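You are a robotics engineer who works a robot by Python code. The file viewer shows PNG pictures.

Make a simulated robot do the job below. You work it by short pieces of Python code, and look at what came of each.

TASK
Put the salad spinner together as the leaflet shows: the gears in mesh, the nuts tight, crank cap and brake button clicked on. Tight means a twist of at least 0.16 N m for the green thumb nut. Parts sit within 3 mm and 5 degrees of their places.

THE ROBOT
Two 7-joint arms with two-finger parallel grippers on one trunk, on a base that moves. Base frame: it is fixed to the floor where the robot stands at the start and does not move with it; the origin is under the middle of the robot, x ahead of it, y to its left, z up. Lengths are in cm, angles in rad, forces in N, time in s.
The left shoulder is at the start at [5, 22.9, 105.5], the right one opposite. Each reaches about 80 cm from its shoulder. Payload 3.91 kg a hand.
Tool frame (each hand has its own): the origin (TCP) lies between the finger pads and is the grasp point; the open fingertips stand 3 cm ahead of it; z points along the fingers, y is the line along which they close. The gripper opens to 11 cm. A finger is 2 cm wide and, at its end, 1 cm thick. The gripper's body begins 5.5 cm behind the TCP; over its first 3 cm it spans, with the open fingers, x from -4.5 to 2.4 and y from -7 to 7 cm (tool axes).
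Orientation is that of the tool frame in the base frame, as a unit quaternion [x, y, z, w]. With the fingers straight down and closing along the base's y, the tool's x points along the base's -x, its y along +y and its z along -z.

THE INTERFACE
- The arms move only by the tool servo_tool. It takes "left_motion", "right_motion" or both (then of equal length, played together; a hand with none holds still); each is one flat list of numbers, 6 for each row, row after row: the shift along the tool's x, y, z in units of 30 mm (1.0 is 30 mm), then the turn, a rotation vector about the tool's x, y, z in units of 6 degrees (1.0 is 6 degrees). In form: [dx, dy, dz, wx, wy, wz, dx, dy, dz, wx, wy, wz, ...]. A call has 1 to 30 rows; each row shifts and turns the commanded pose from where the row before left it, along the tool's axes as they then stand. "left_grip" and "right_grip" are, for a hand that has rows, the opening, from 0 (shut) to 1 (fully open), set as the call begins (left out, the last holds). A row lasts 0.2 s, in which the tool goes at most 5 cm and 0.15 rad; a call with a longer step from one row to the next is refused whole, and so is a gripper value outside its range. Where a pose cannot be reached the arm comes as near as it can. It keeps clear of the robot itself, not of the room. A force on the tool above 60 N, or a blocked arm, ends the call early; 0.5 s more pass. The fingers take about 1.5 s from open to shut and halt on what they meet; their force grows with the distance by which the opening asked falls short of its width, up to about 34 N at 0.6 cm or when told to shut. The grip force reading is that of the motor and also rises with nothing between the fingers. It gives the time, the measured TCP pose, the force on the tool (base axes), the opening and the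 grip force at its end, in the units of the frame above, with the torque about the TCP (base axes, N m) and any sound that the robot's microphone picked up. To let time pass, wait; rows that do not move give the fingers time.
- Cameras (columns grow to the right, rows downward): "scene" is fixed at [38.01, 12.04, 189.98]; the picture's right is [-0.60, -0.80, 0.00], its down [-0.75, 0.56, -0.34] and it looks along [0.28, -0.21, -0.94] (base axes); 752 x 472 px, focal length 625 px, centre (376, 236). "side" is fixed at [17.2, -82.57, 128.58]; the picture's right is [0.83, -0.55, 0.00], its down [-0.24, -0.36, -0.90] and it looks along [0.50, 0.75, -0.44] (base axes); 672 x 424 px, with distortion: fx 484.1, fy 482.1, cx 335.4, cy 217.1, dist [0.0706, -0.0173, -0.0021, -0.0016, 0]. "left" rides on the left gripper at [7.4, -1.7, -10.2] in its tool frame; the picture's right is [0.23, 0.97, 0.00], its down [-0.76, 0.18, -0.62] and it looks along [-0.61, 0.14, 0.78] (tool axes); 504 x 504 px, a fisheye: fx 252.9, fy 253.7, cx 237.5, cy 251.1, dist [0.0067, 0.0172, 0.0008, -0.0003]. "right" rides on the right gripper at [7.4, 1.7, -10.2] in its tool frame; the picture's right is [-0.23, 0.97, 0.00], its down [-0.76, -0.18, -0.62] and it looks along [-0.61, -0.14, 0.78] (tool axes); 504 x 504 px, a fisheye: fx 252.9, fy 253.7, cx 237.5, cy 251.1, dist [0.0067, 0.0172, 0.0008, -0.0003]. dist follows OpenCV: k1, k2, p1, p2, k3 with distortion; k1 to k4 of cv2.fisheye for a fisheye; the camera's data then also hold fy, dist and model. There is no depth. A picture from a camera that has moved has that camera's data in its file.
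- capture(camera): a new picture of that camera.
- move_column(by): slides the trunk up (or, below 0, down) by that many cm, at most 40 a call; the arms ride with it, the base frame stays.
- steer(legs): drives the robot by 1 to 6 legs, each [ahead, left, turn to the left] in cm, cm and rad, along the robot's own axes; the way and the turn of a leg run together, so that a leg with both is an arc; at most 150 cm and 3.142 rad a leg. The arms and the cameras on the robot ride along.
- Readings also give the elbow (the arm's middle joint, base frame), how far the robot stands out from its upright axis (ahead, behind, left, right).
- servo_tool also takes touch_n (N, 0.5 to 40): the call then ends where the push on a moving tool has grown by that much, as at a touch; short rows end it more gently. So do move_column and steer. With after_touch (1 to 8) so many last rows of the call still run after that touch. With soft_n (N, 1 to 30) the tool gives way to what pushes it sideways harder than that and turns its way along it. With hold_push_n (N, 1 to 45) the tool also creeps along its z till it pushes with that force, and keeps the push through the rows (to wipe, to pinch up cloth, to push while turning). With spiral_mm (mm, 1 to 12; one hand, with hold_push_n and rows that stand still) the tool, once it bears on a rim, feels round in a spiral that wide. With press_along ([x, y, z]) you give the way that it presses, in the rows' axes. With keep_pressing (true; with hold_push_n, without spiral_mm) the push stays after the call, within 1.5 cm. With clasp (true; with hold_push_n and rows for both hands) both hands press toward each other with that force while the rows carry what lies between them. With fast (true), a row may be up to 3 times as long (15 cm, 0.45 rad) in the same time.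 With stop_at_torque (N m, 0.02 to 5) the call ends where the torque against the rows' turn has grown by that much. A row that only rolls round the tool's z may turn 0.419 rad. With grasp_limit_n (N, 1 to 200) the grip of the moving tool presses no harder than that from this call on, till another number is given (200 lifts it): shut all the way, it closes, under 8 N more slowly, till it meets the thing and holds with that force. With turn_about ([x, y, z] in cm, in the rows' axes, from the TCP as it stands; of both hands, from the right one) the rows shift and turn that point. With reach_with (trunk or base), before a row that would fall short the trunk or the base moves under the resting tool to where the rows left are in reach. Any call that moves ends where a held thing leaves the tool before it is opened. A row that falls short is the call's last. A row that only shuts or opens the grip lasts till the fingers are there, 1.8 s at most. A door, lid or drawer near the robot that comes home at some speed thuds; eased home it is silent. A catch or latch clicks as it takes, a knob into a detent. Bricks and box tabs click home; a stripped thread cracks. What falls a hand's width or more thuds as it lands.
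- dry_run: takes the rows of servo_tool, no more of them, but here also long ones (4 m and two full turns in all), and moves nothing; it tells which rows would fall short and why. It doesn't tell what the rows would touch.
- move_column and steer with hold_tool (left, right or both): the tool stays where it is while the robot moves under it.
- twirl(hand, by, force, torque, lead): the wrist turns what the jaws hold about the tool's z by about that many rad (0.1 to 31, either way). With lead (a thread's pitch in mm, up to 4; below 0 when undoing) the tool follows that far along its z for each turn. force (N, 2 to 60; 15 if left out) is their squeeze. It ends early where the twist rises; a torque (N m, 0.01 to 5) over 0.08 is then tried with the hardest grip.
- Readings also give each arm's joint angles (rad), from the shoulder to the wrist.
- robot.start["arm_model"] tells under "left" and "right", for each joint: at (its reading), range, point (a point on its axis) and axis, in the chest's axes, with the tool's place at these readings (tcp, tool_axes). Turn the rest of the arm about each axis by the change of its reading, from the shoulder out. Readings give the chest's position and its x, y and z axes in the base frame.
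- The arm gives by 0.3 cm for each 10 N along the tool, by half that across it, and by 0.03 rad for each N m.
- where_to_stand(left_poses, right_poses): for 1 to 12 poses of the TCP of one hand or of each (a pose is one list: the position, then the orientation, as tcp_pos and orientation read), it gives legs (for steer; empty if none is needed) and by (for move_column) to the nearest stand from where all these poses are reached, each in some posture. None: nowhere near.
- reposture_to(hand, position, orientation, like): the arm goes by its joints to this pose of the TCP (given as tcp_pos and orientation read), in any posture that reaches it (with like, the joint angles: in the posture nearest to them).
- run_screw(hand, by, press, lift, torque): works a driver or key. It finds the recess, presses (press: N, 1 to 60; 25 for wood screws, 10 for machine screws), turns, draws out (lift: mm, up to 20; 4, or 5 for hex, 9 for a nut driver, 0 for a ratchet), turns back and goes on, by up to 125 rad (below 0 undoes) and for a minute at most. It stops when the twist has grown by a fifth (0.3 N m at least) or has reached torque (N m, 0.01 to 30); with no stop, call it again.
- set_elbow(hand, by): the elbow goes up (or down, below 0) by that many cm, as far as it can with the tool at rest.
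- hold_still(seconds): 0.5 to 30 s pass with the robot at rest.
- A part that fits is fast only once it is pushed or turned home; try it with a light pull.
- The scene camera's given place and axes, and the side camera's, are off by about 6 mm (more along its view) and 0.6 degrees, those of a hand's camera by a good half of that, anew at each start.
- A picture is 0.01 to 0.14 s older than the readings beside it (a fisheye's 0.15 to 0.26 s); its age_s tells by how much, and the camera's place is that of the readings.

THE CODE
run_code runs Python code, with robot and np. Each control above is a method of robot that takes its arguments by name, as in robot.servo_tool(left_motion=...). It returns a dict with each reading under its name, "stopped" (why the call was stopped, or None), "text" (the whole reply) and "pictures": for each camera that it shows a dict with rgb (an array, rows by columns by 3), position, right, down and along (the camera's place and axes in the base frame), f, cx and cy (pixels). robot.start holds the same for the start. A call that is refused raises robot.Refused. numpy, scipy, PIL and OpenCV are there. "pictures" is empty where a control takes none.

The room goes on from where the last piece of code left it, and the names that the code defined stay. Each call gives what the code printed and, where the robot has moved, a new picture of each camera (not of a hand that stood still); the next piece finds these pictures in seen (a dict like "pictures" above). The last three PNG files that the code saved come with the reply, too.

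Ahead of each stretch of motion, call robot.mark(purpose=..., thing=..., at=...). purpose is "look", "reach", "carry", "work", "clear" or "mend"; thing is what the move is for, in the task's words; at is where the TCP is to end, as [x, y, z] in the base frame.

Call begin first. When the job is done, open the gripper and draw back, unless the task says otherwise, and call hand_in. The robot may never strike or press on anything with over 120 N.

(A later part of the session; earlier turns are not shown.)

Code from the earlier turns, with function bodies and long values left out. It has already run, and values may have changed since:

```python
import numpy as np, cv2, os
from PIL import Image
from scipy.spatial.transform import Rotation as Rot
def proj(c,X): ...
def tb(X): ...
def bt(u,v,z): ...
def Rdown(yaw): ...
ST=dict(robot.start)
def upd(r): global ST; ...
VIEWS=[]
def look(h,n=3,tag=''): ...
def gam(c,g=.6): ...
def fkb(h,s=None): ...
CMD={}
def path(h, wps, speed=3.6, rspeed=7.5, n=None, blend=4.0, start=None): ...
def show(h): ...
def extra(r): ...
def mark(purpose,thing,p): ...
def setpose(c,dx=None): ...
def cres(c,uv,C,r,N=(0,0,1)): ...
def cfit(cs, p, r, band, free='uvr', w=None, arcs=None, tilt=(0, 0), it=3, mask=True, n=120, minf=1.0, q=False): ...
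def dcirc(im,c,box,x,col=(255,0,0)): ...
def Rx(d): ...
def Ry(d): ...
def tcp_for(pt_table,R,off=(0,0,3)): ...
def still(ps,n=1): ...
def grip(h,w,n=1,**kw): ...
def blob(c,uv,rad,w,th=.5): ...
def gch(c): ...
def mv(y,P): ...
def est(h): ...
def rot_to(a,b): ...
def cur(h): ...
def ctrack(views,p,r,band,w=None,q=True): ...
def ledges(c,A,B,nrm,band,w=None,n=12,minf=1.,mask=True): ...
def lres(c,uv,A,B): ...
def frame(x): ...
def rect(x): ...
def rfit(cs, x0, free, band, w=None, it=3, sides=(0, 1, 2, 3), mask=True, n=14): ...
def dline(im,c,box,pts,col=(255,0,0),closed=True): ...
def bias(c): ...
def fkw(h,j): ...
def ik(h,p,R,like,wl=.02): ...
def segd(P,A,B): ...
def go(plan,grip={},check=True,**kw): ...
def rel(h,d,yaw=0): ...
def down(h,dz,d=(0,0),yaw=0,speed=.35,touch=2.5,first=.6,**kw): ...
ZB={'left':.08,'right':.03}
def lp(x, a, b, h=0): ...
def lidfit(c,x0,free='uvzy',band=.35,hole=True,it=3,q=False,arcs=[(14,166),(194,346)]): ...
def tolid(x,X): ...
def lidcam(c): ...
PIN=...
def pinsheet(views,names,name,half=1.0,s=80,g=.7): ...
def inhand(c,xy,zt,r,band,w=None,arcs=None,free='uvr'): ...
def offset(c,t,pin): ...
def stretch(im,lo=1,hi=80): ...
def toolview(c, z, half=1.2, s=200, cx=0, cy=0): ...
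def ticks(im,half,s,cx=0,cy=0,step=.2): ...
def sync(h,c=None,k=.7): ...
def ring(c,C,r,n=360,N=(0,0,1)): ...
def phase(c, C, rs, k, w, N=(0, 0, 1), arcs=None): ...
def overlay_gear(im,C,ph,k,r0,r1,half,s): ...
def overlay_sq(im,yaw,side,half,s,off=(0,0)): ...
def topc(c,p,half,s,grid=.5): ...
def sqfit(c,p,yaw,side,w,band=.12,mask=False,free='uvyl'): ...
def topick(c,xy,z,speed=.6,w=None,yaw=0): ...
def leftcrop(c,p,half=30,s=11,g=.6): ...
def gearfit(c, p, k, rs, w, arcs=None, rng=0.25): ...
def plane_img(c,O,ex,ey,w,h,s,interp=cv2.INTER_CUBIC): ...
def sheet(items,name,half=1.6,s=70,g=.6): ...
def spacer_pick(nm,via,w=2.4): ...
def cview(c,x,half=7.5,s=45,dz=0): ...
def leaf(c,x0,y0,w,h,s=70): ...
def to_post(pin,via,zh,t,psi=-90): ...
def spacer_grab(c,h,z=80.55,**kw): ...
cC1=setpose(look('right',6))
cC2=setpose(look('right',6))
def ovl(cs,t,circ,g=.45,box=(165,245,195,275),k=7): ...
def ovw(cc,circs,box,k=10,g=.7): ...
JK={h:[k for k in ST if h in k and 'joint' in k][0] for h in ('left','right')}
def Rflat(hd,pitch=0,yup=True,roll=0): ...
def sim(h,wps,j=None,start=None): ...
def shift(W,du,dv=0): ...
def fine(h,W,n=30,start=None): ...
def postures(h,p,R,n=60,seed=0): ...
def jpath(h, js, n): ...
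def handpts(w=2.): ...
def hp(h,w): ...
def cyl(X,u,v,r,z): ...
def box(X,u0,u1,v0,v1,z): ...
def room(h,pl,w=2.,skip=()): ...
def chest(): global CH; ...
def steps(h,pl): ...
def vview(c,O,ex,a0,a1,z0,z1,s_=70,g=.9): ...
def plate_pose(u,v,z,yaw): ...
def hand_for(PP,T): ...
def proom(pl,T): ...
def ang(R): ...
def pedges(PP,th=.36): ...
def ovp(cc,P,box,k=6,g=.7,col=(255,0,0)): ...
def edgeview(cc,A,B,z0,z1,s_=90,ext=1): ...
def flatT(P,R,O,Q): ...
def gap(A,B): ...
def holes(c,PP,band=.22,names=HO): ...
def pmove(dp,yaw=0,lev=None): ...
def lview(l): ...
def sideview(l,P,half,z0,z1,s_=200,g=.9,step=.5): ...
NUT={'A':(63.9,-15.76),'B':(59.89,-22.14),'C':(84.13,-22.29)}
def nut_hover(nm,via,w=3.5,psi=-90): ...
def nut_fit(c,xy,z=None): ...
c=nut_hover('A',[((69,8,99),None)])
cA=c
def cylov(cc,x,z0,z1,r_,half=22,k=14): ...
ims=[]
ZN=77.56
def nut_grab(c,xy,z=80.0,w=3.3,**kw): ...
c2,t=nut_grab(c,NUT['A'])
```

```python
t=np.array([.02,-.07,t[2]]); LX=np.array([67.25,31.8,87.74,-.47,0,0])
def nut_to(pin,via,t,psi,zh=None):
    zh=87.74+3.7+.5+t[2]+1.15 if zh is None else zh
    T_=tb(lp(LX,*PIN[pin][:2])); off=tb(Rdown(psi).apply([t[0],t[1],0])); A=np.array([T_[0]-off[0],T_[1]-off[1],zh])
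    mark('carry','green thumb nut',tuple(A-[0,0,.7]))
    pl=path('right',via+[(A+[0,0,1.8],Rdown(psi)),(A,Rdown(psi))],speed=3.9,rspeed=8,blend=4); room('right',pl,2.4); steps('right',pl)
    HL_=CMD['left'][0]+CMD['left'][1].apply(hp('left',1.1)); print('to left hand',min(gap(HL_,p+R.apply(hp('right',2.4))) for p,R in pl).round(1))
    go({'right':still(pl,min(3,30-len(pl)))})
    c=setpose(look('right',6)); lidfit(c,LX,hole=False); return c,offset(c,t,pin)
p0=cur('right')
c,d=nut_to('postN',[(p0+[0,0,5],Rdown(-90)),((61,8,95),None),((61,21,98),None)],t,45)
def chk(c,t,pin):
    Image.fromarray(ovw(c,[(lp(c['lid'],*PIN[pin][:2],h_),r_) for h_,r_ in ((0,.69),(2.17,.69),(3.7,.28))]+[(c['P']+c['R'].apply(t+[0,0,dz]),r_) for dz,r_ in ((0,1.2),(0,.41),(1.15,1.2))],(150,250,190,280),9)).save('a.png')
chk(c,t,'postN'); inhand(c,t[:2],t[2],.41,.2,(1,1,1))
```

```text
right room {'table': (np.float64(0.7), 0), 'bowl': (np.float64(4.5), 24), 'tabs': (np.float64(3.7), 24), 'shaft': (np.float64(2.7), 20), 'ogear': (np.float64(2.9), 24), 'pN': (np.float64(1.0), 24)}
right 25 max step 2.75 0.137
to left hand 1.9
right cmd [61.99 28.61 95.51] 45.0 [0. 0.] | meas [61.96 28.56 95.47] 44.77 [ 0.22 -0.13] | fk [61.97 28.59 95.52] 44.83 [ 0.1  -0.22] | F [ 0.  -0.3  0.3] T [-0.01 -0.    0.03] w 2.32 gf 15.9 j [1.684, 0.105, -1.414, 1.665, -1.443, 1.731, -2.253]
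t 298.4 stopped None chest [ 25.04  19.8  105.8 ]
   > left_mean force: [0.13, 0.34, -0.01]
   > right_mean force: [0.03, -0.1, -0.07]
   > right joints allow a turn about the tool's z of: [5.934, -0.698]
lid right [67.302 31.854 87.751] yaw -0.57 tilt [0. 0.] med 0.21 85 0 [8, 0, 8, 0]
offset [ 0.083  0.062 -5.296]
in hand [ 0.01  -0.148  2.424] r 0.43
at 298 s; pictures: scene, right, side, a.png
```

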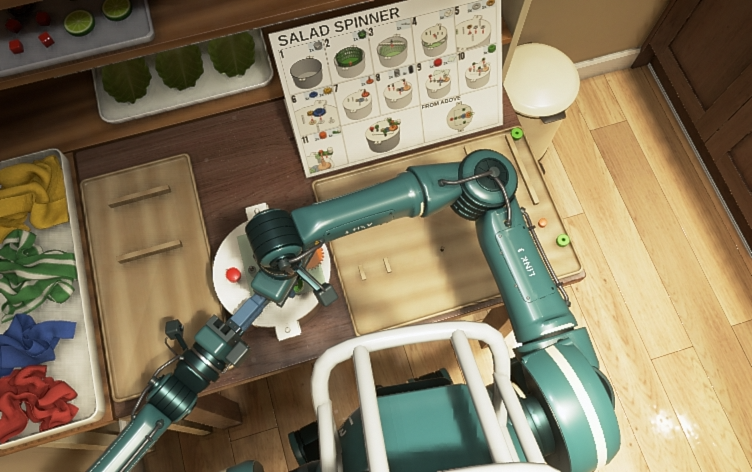

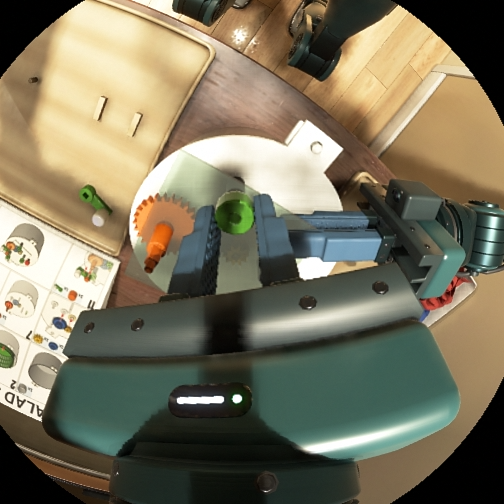

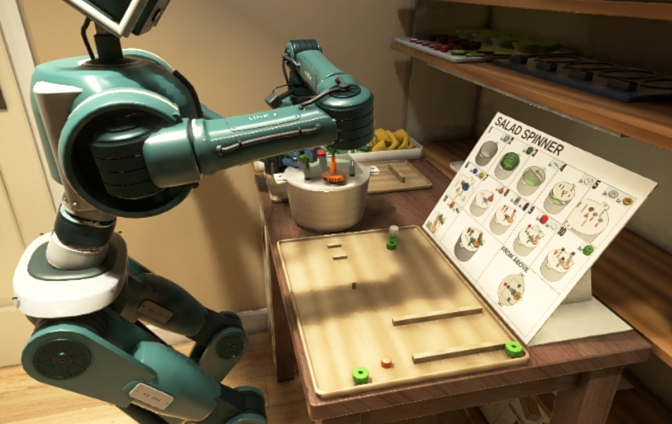

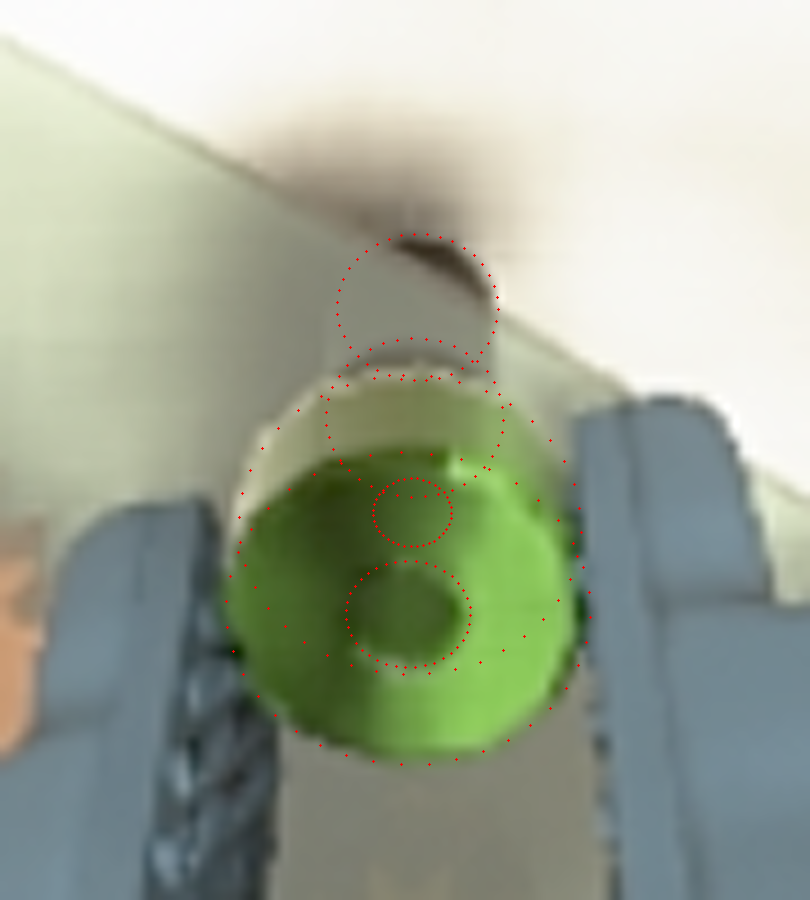

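```python
t=np.array([.03,-.09,t[2]]); d=offset(c,t,'postN')
r=down('right',1.3,d[:2],speed=.2,touch=2.5,first=.12)
c=setpose(look('right',6)); lidfit(c,LX,hole=False); d=offset(c,t,'postN'); chk(c,t,'postN')
def sidecrop(): 
    sd=setpose(look('side',10)); return Image.fromarray(np.clip(gam(sd,.8)['rgb'][135:190,290:370],0,255).astype(np.uint8)).resize((960,660),Image.BICUBIC)
sidecrop().save('b.png')
```

```text
offset [ 0.076  0.083 -5.296]
right cmd [62.06 28.69 95.2 ] 45.0 [0. 0.] | meas [62.18 28.66 95.13] 44.77 [ 0.22 -0.13] | fk [62.04 28.73 95.2 ] 44.85 [ 0.15 -0.09] | F [-1.1 -0.9  1. ] T [-0.03 -0.01 -0.01] w 2.32 gf 15.8 j [1.679, 0.103, -1.419, 1.663, -1.45, 1.724, -2.255]
t 300.0
   > right joints allow a turn about the tool's z of: [5.934, -0.698]
   > stopped in row 5 (right hand): the force on the tool changed by as much as was asked; the commanded pose now lies on the row's line, as far along as the tool got
lid right [67.321 31.888 87.737] yaw -0.59 tilt [0. 0.] med 0.27 86 0 [8, 0, 8, 0]
offset [-0.023  0.019 -4.951]
at 300 s; pictures: scene, right, side, a.png, b.png
```

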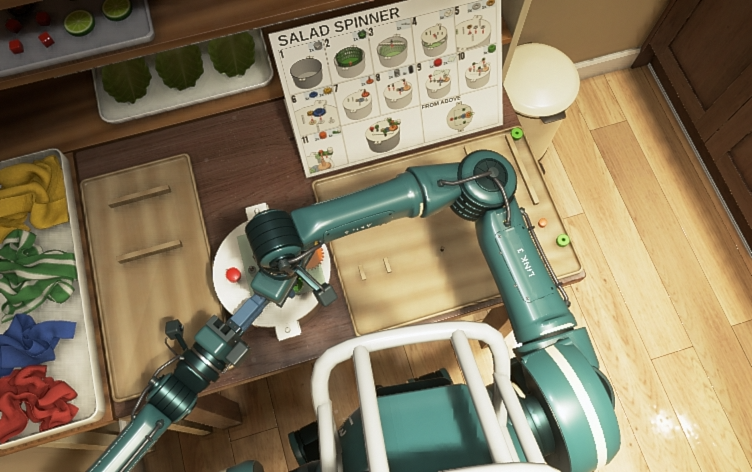

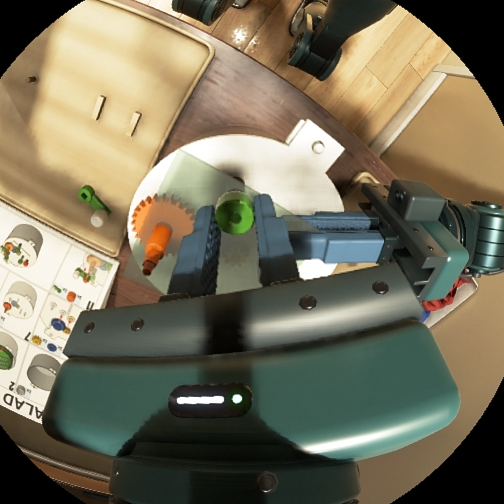

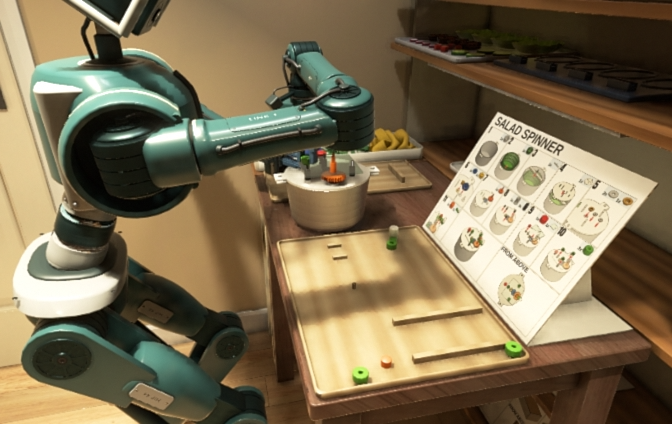

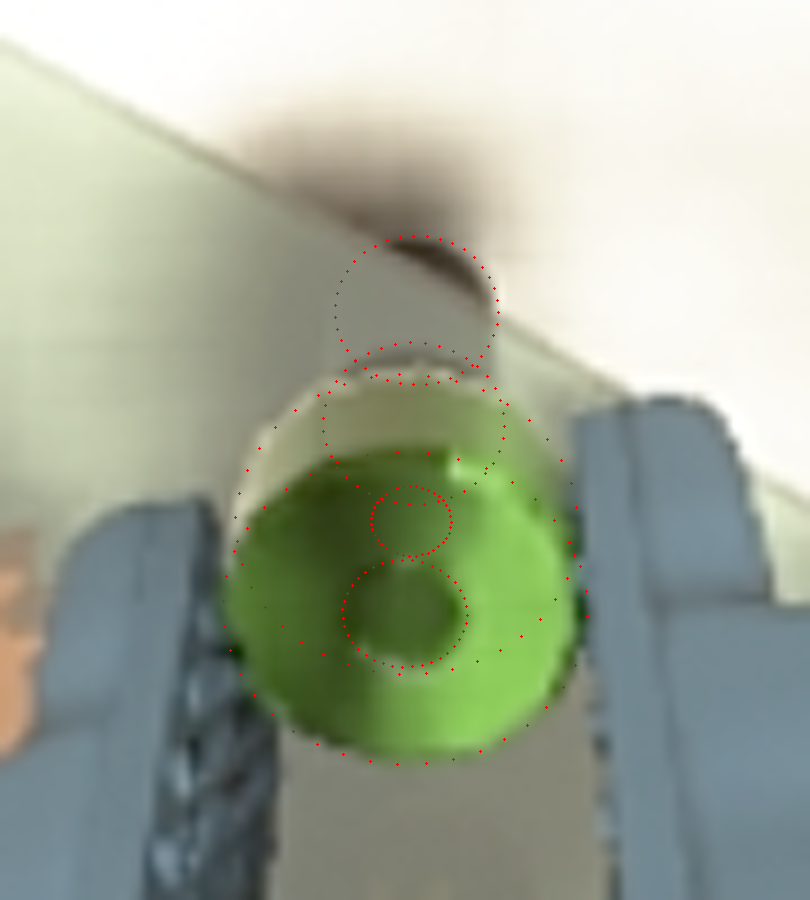

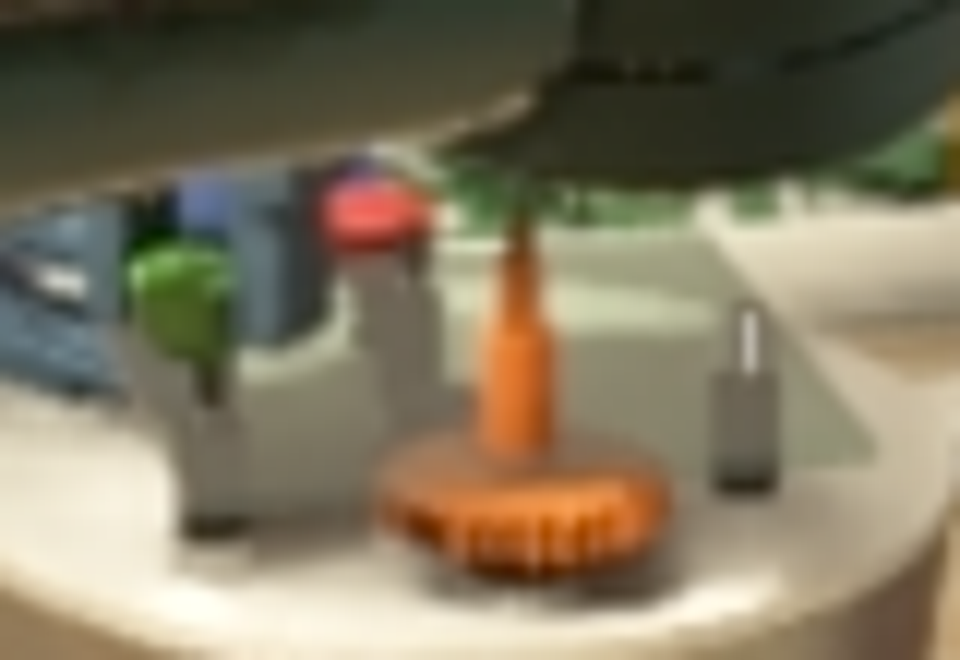

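```python
r=upd(robot.hold_still(seconds=1.0)); print(tb(r['right_wrist_force']).round(2),tb(r['right_torque']).round(3),tb(r['left_wrist_force']).round(2)); extra(r)
l=setpose(look('left',10)); lview(l).save('b.png')
```

```text
[-0.63 -0.33  0.7 ] [0.006 0.013 0.   ] [-0.15 -0.16  0.6 ]
   > left_mean force: [0.04, 0.19, 0.04]
   > right_mean force: [0.01, 0.05, 0.54]
at 301 s; pictures: scene, side, b.png
```

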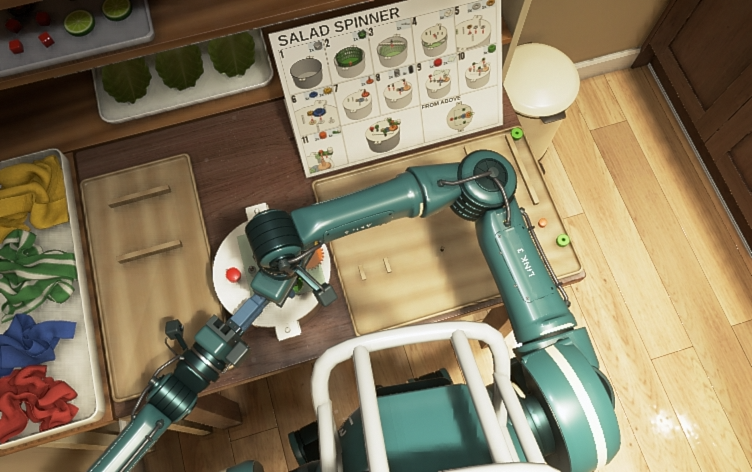

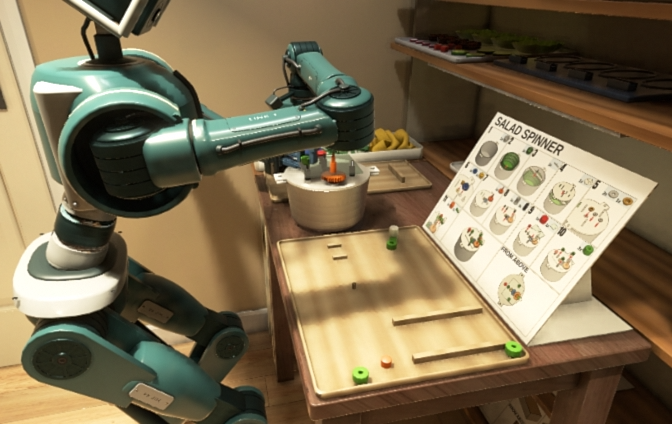

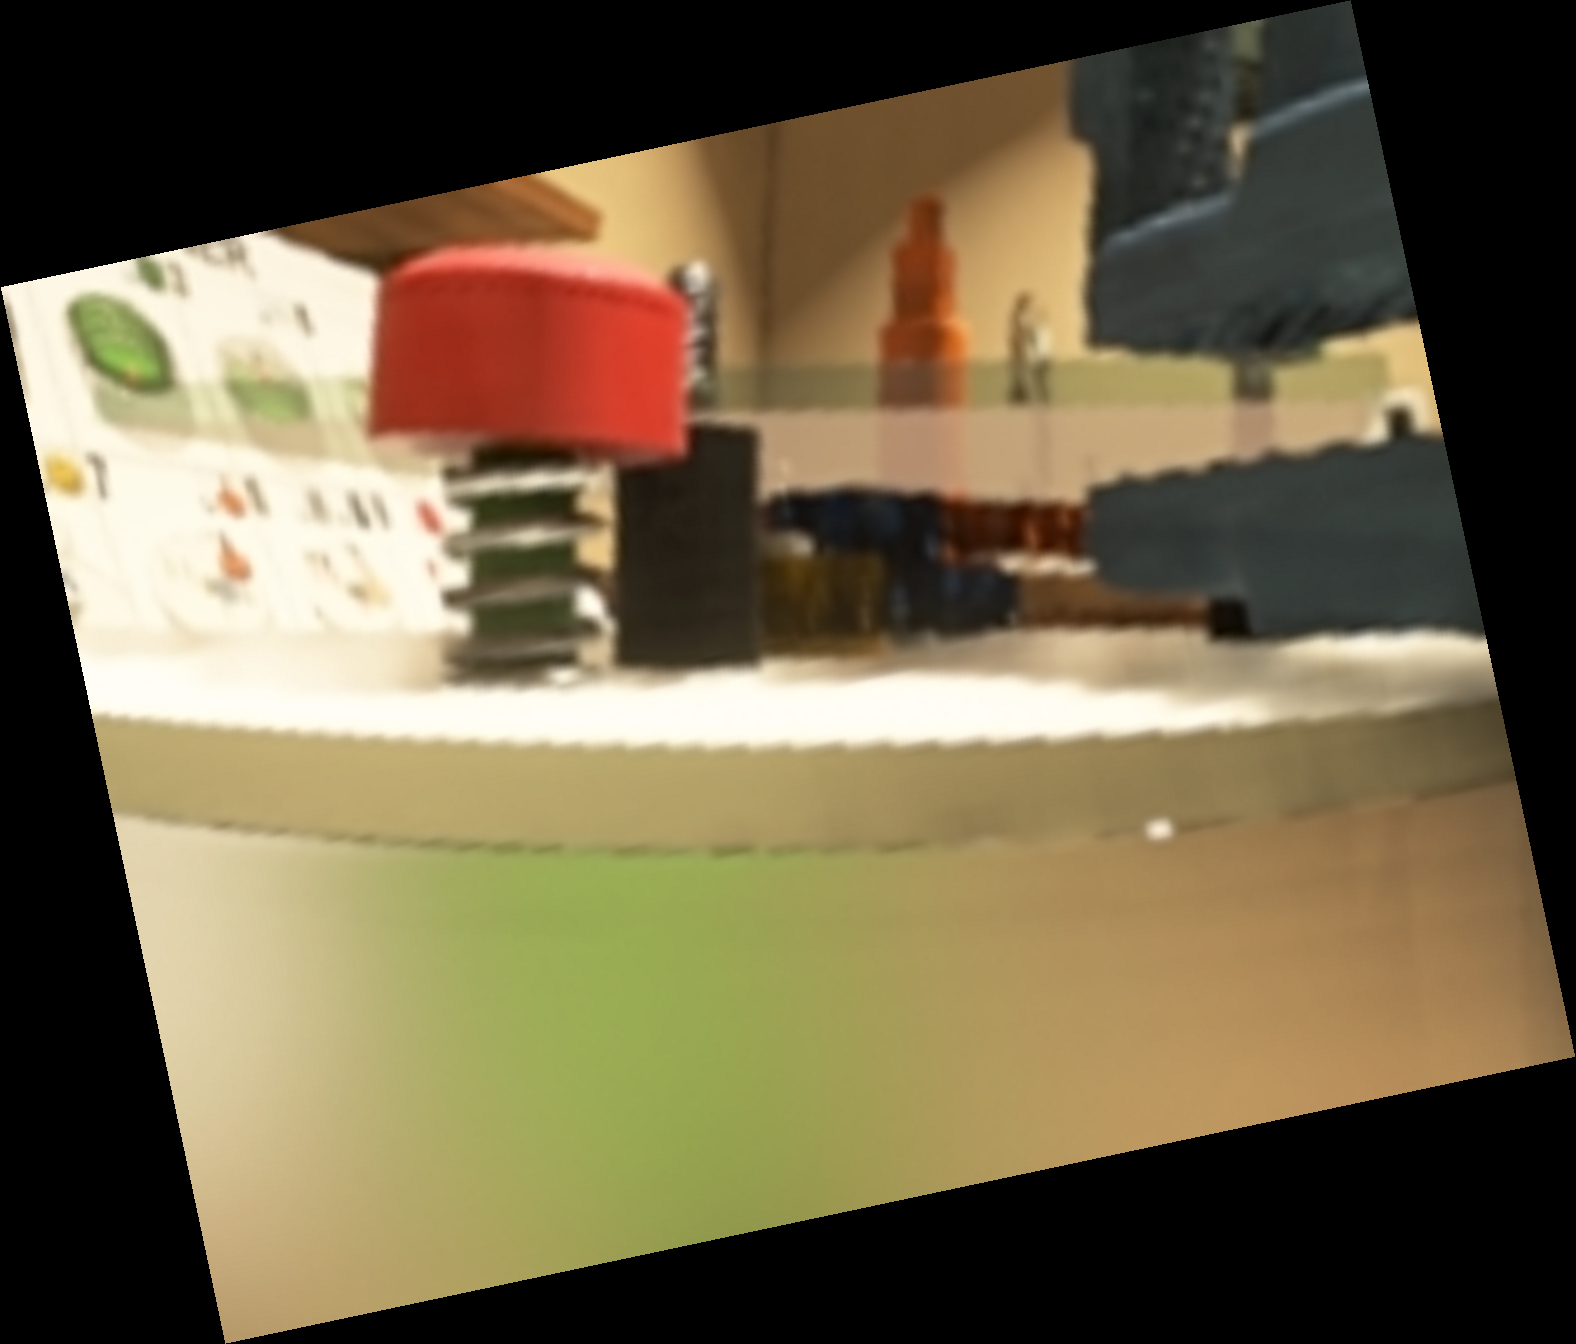

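```python
def stroke(deg,push=None,torque=None,dz=0,rate=20,**kw):
    n=max(2,int(np.ceil(abs(deg)/rate))+2); wv=np.ones(n); wv[0]=wv[-1]=.35
    if n>4: wv[1]=wv[-2]=.75
    wv=wv/wv.sum(); m=[]
    for f in wv: m+=[0,0,dz*f/3,0,0,deg*f/6]
    if push: kw['hold_push_n']=push
    if torque: kw['stop_at_torque']=torque
    p,R=CMD['right']; z0=tb(fkb('right')[0]); a0=ST[JK['right']][6]
    r=upd(robot.servo_tool(right_motion=[float(x) for x in m],**kw))
    e=est('right'); ps=ang(e[1])[0]
    R2=R*Rot.from_euler('z',deg,degrees=True)
    if r['stopped']: R2=Rot.from_euler('z',ps-ang(R)[0],degrees=True)*R
    CMD['right']=(np.r_[p[:2],e[0][2]+ZB['right']] if (push or r['stopped']) else p-[0,0,dz],R2)
    show('right'); print('fk moved',(tb(fkb('right')[0])-z0).round(3),'j7 by',round(np.degrees(ST[JK['right']][6]-a0),1),'t',r['time']); extra(r); return r
mark('work','green thumb nut',tuple(cur('right')-[0,0,1.1]))
r=stroke(310,push=3,torque=.12)
c=setpose(look('right',6)); lidfit(c,LX,hole=False); d=offset(c,t,'postN'); chk(c,t,'postN'); sidecrop().save('b.png')
```

```text
right cmd [62.06 28.69 95.15] 95.0 [0. 0.] | meas [62.1  28.47 95.06] 94.84 [0.12 0.19] | fk [62.   28.6  95.19] 94.87 [0.1  0.16] | F [-0.   0.6  4.1] T [-0.03 -0.04  0.01] w 2.32 gf 16.5 j [2.075, 0.087, -1.836, 1.67, -1.079, 1.33, 3.033]
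fk moved [-0.044 -0.088 -0.016] j7 by 303.0 t 305.2
   > right joints allow a turn about the tool's z of: [0.524, -6.109]
lid right [67.296 31.861 87.774] yaw -0.52 tilt [0. 0.] med 0.2 93 0 [8, 8, 8, 8]
offset [-0.036  0.064 -4.923]
at 305 s; pictures: scene, right, side, a.png, b.png
```

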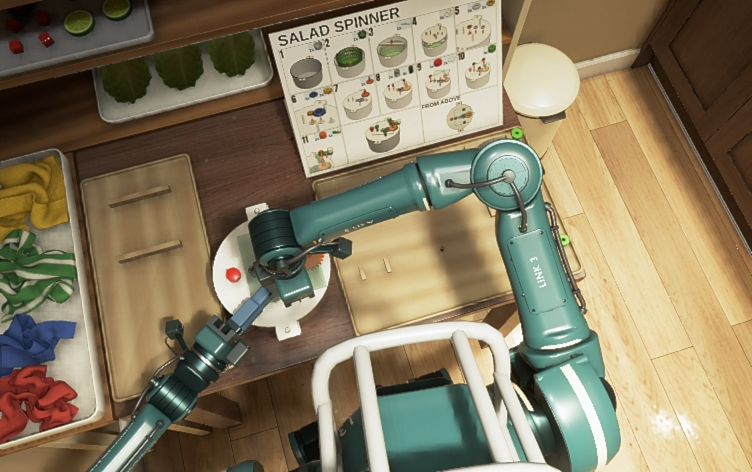

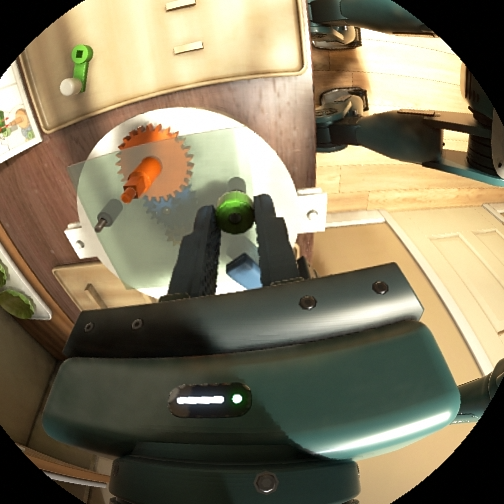

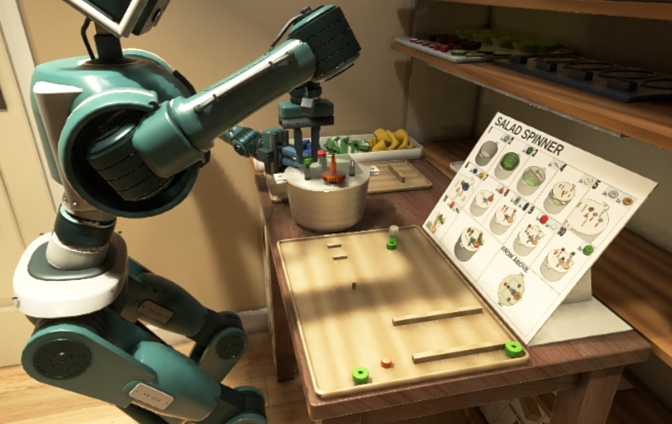

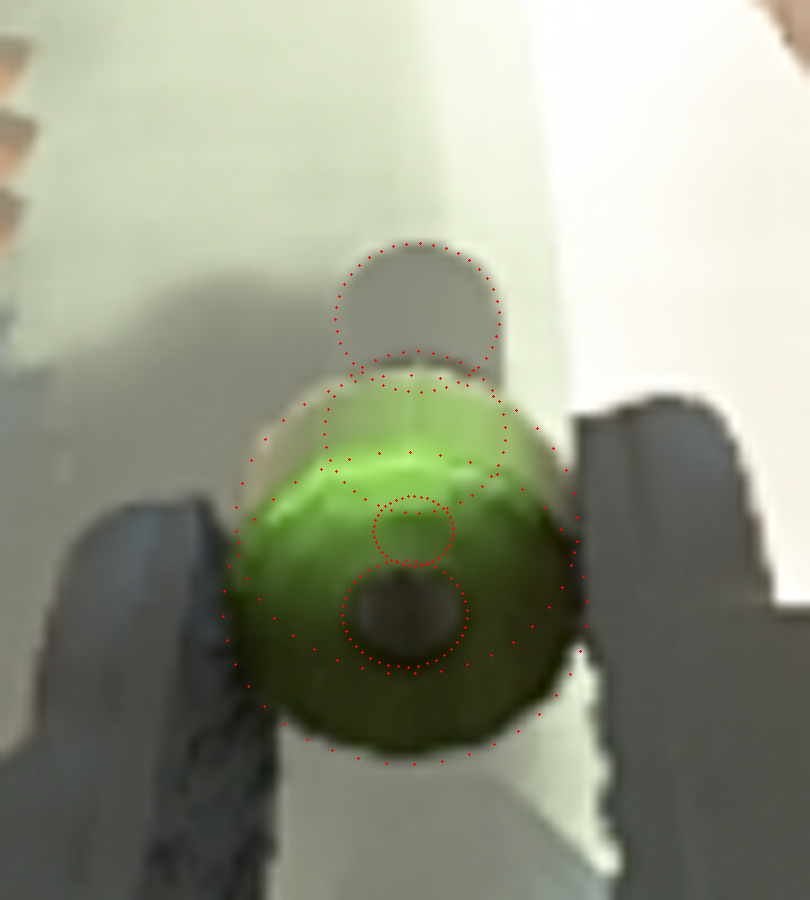

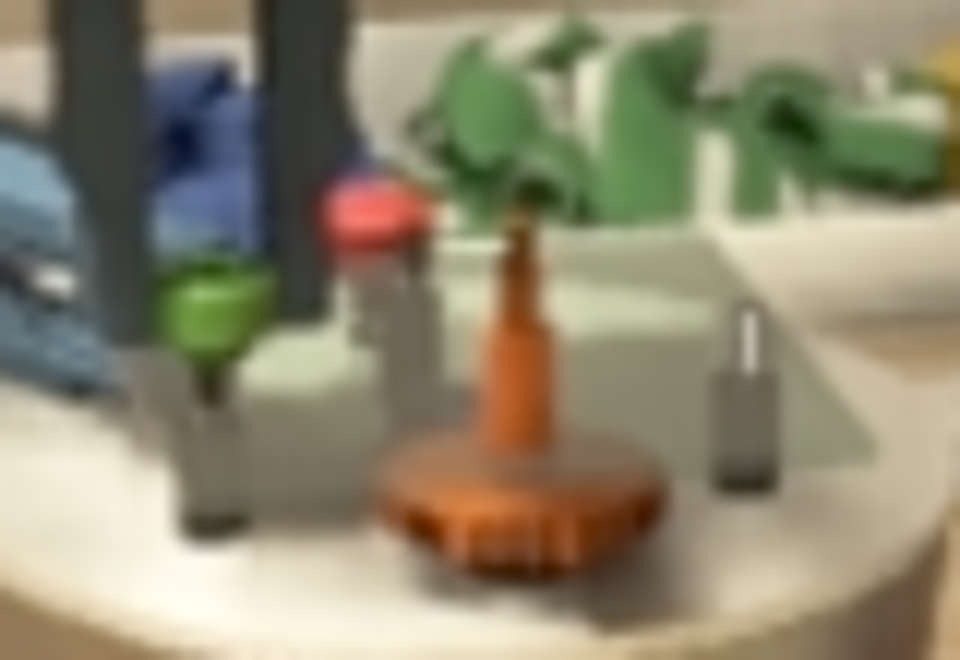

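```python
def axial(dz,n=2,hold=4,**kw):
    m=[0,0,dz/3/n,0,0,0]*n+[0]*6*hold
    r=upd(robot.servo_tool(right_motion=[float(x) for x in m],**kw)); CMD['right']=(CMD['right'][0]-[0,0,dz],CMD['right'][1])
    print('dz',dz,'mean F',r.get('right_mean force'),'fk z',tb(fkb('right')[0]).round(3),'w',r['right_grip_width'],r['stopped']); return r
r=axial(-.27); extra(r)
c=setpose(look('right',6)); lidfit(c,LX,hole=False); d=offset(c,t,'postN'); chk(c,t,'postN')
```

```text
dz -0.27 mean F [0.01, -0.27, -0.28] fk z [62.161 28.467 95.215] w 2.32 None
   > left_mean force: [0.07, -0.1, 0.08]
   > right_mean force: [0.01, -0.27, -0.28]
   > right joints allow a turn about the tool's z of: [0.524, -6.109]
lid right [67.359 31.912 87.725] yaw -0.29 tilt [0. 0.] med 0.18 94 0 [8, 8, 8, 8]
offset [-0.092  0.088 -5.086]
at 307 s; pictures: scene, side, a.png
```

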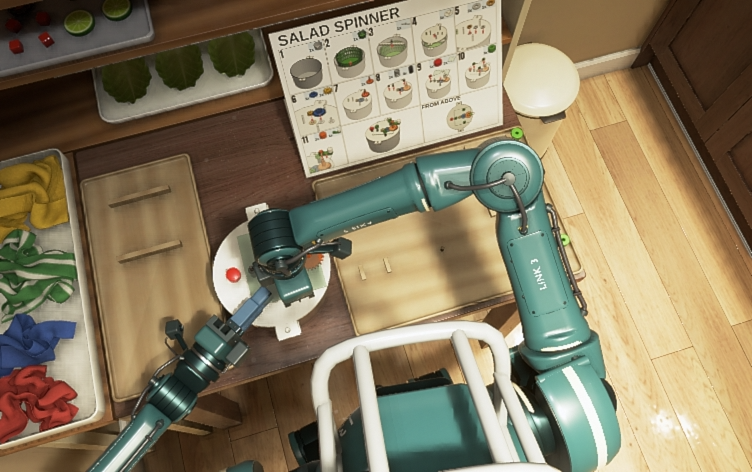

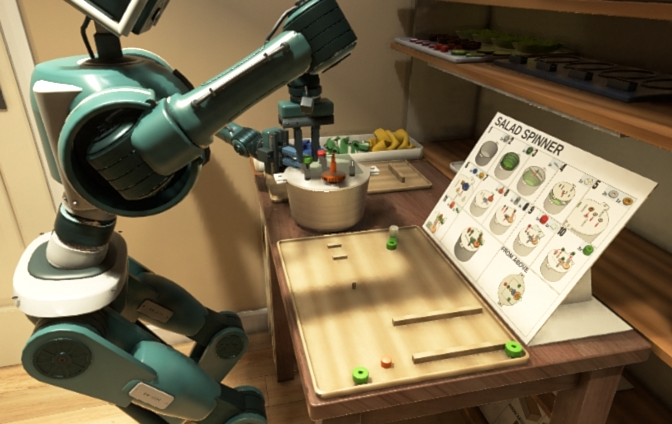

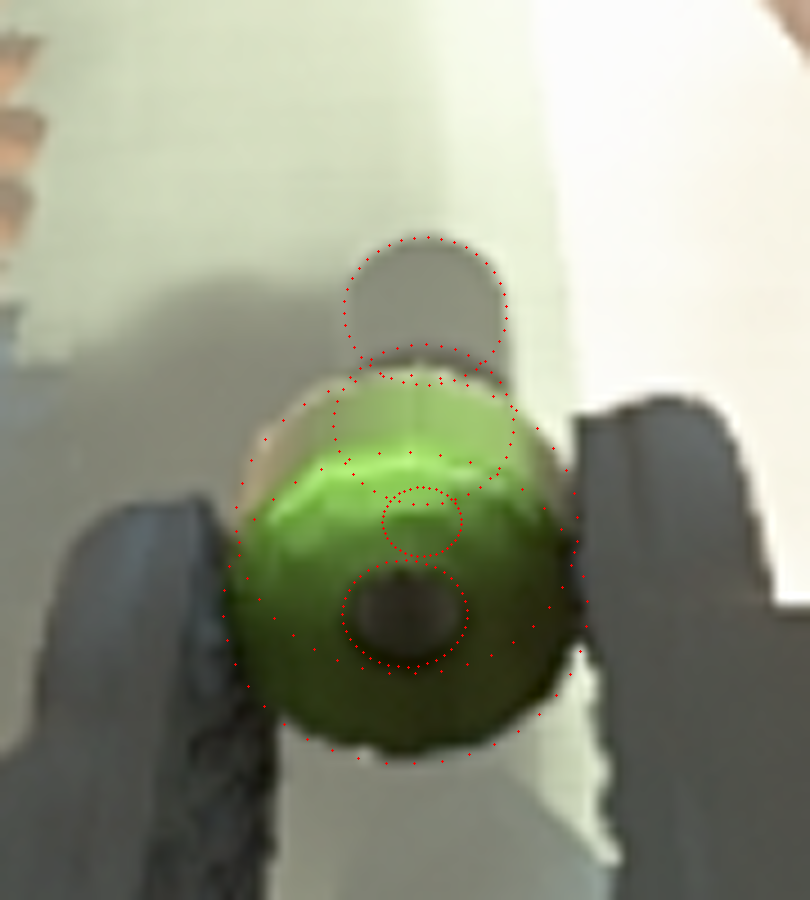

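```python
r=axial(-.2); extra(r)
c=setpose(look('right',6)); lidfit(c,LX,hole=False); d=offset(c,t,'postN'); chk(c,t,'postN')
l=setpose(look('left',10)); lview(l).save('b.png')
```

```text
dz -0.2 mean F [0.2, 0.07, -0.51] fk z [62.127 28.464 95.45 ] w 2.32 None
   > left_mean force: [0.16, -0.01, -0.18]
   > right_mean force: [0.2, 0.07, -0.51]
   > right joints allow a turn about the tool's z of: [0.524, -6.109]
lid right [67.253 31.925 87.775] yaw -0.32 tilt [0. 0.] med 0.18 95 0 [8, 8, 8, 8]
offset [-0.107  0.1   -5.34 ]
at 308 s; pictures: scene, side, a.png, b.png
```

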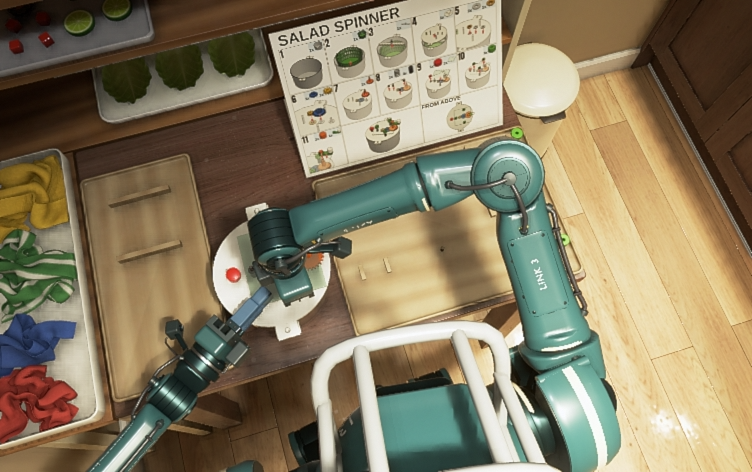

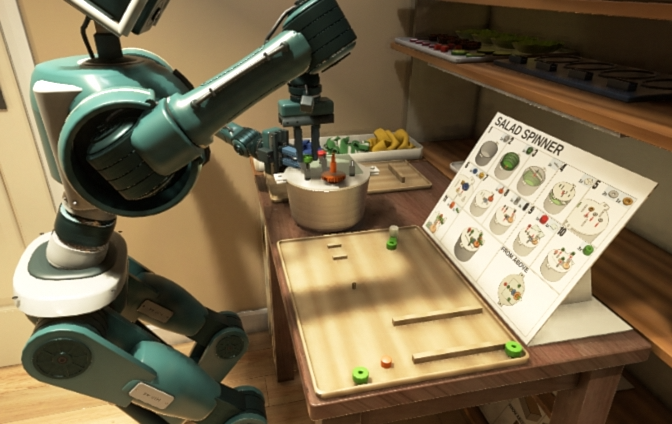

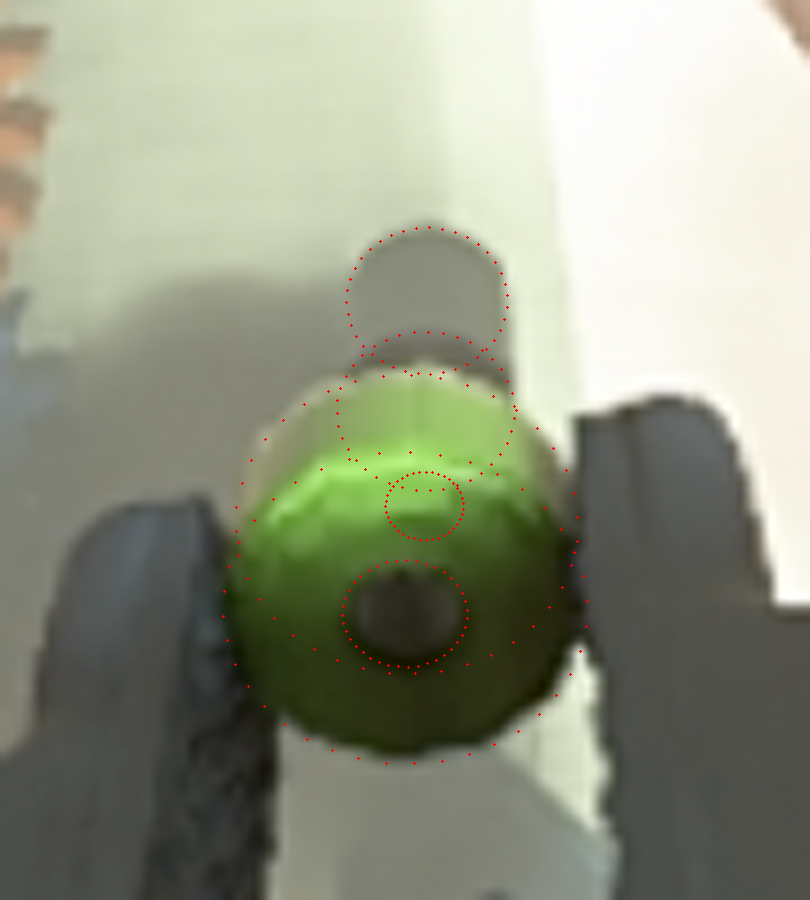

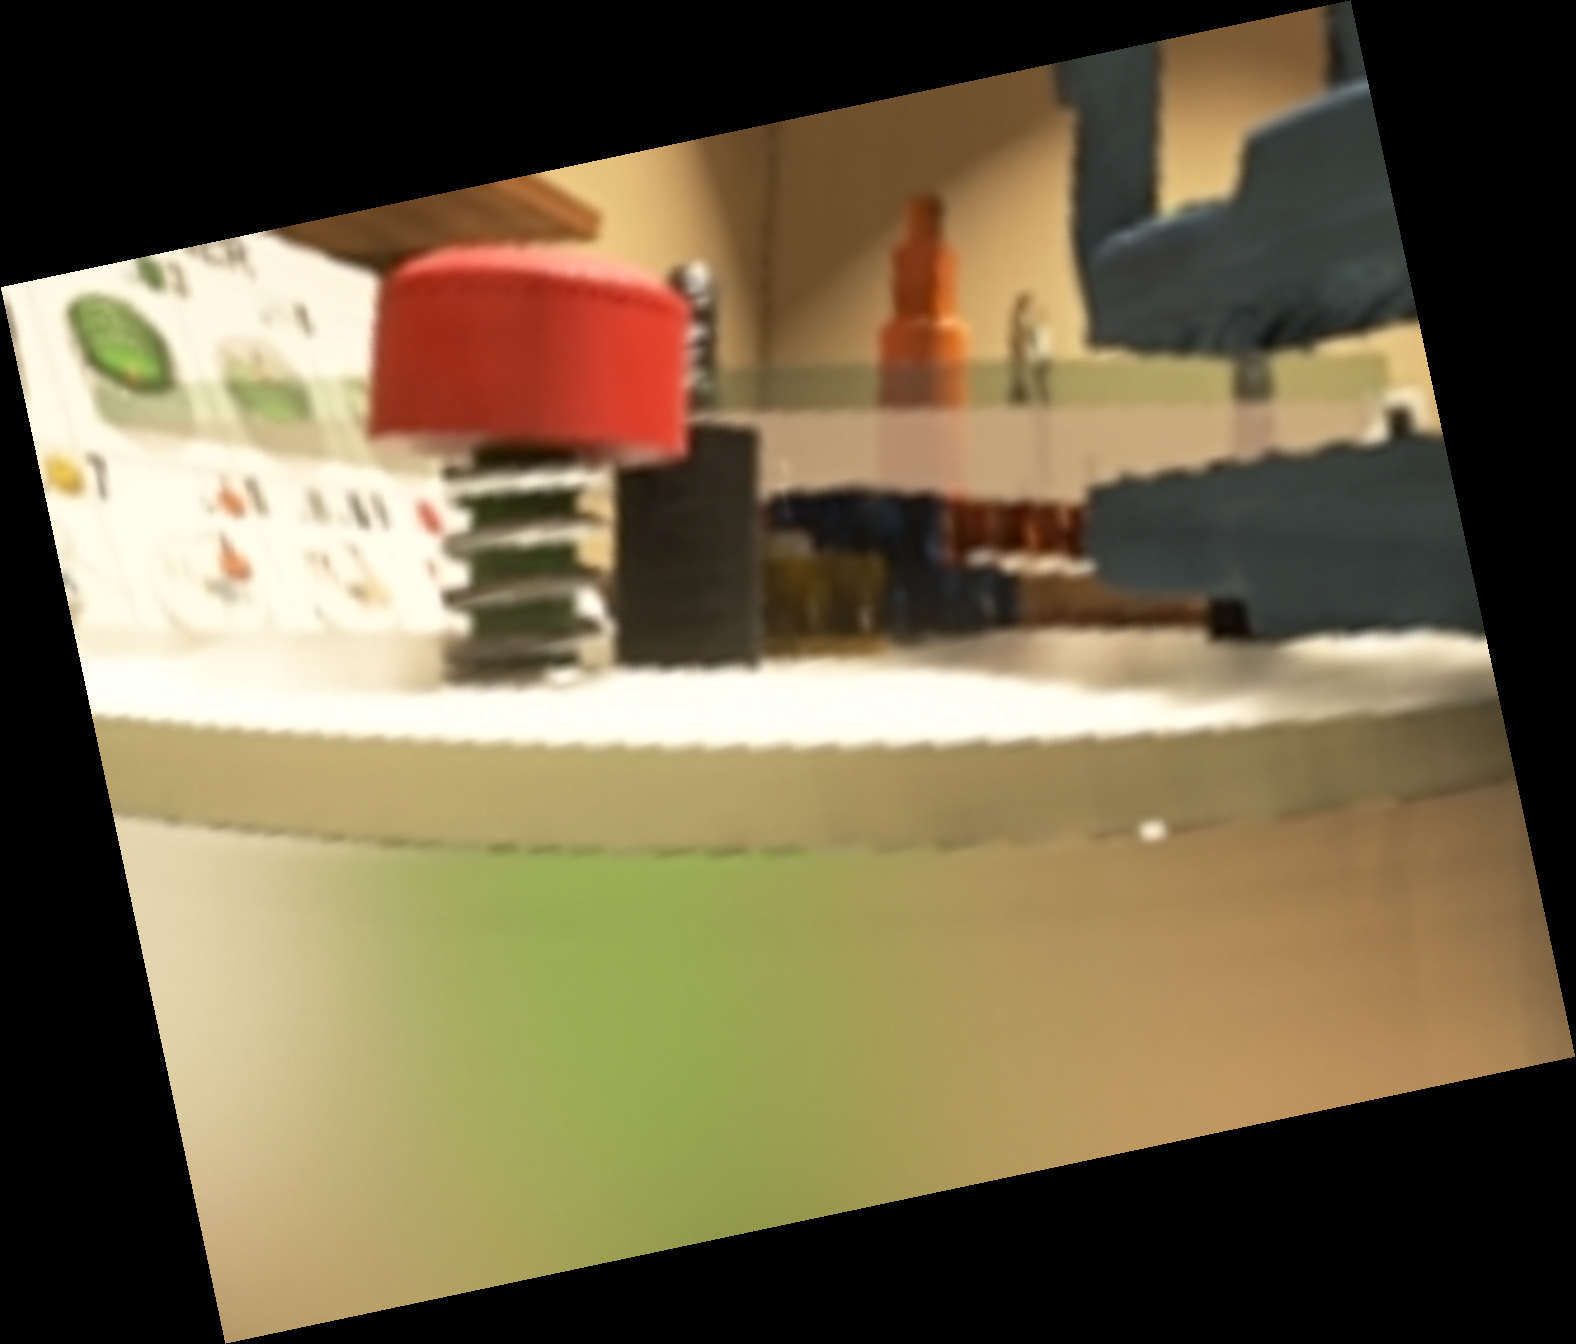

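```python
Lp=[v for v in VIEWS if v['hand']=='left'][-2:]
Image.fromarray(np.hstack([sideview(v,(62.05,28.6),3,87.5,96.5,110,.6) for v in Lp])).save('a.png')
sd=setpose(look('side',30))
Image.fromarray(sideview(sd,(62.05,28.6),3,87,96,110,.8)).save('b.png')
c=setpose(look('right',20)); Image.fromarray(toolview(gam(c,.45),t[2],1.6,250)).save('c.png')
```

```text
at 308 s; pictures: a.png, b.png, c.png
```

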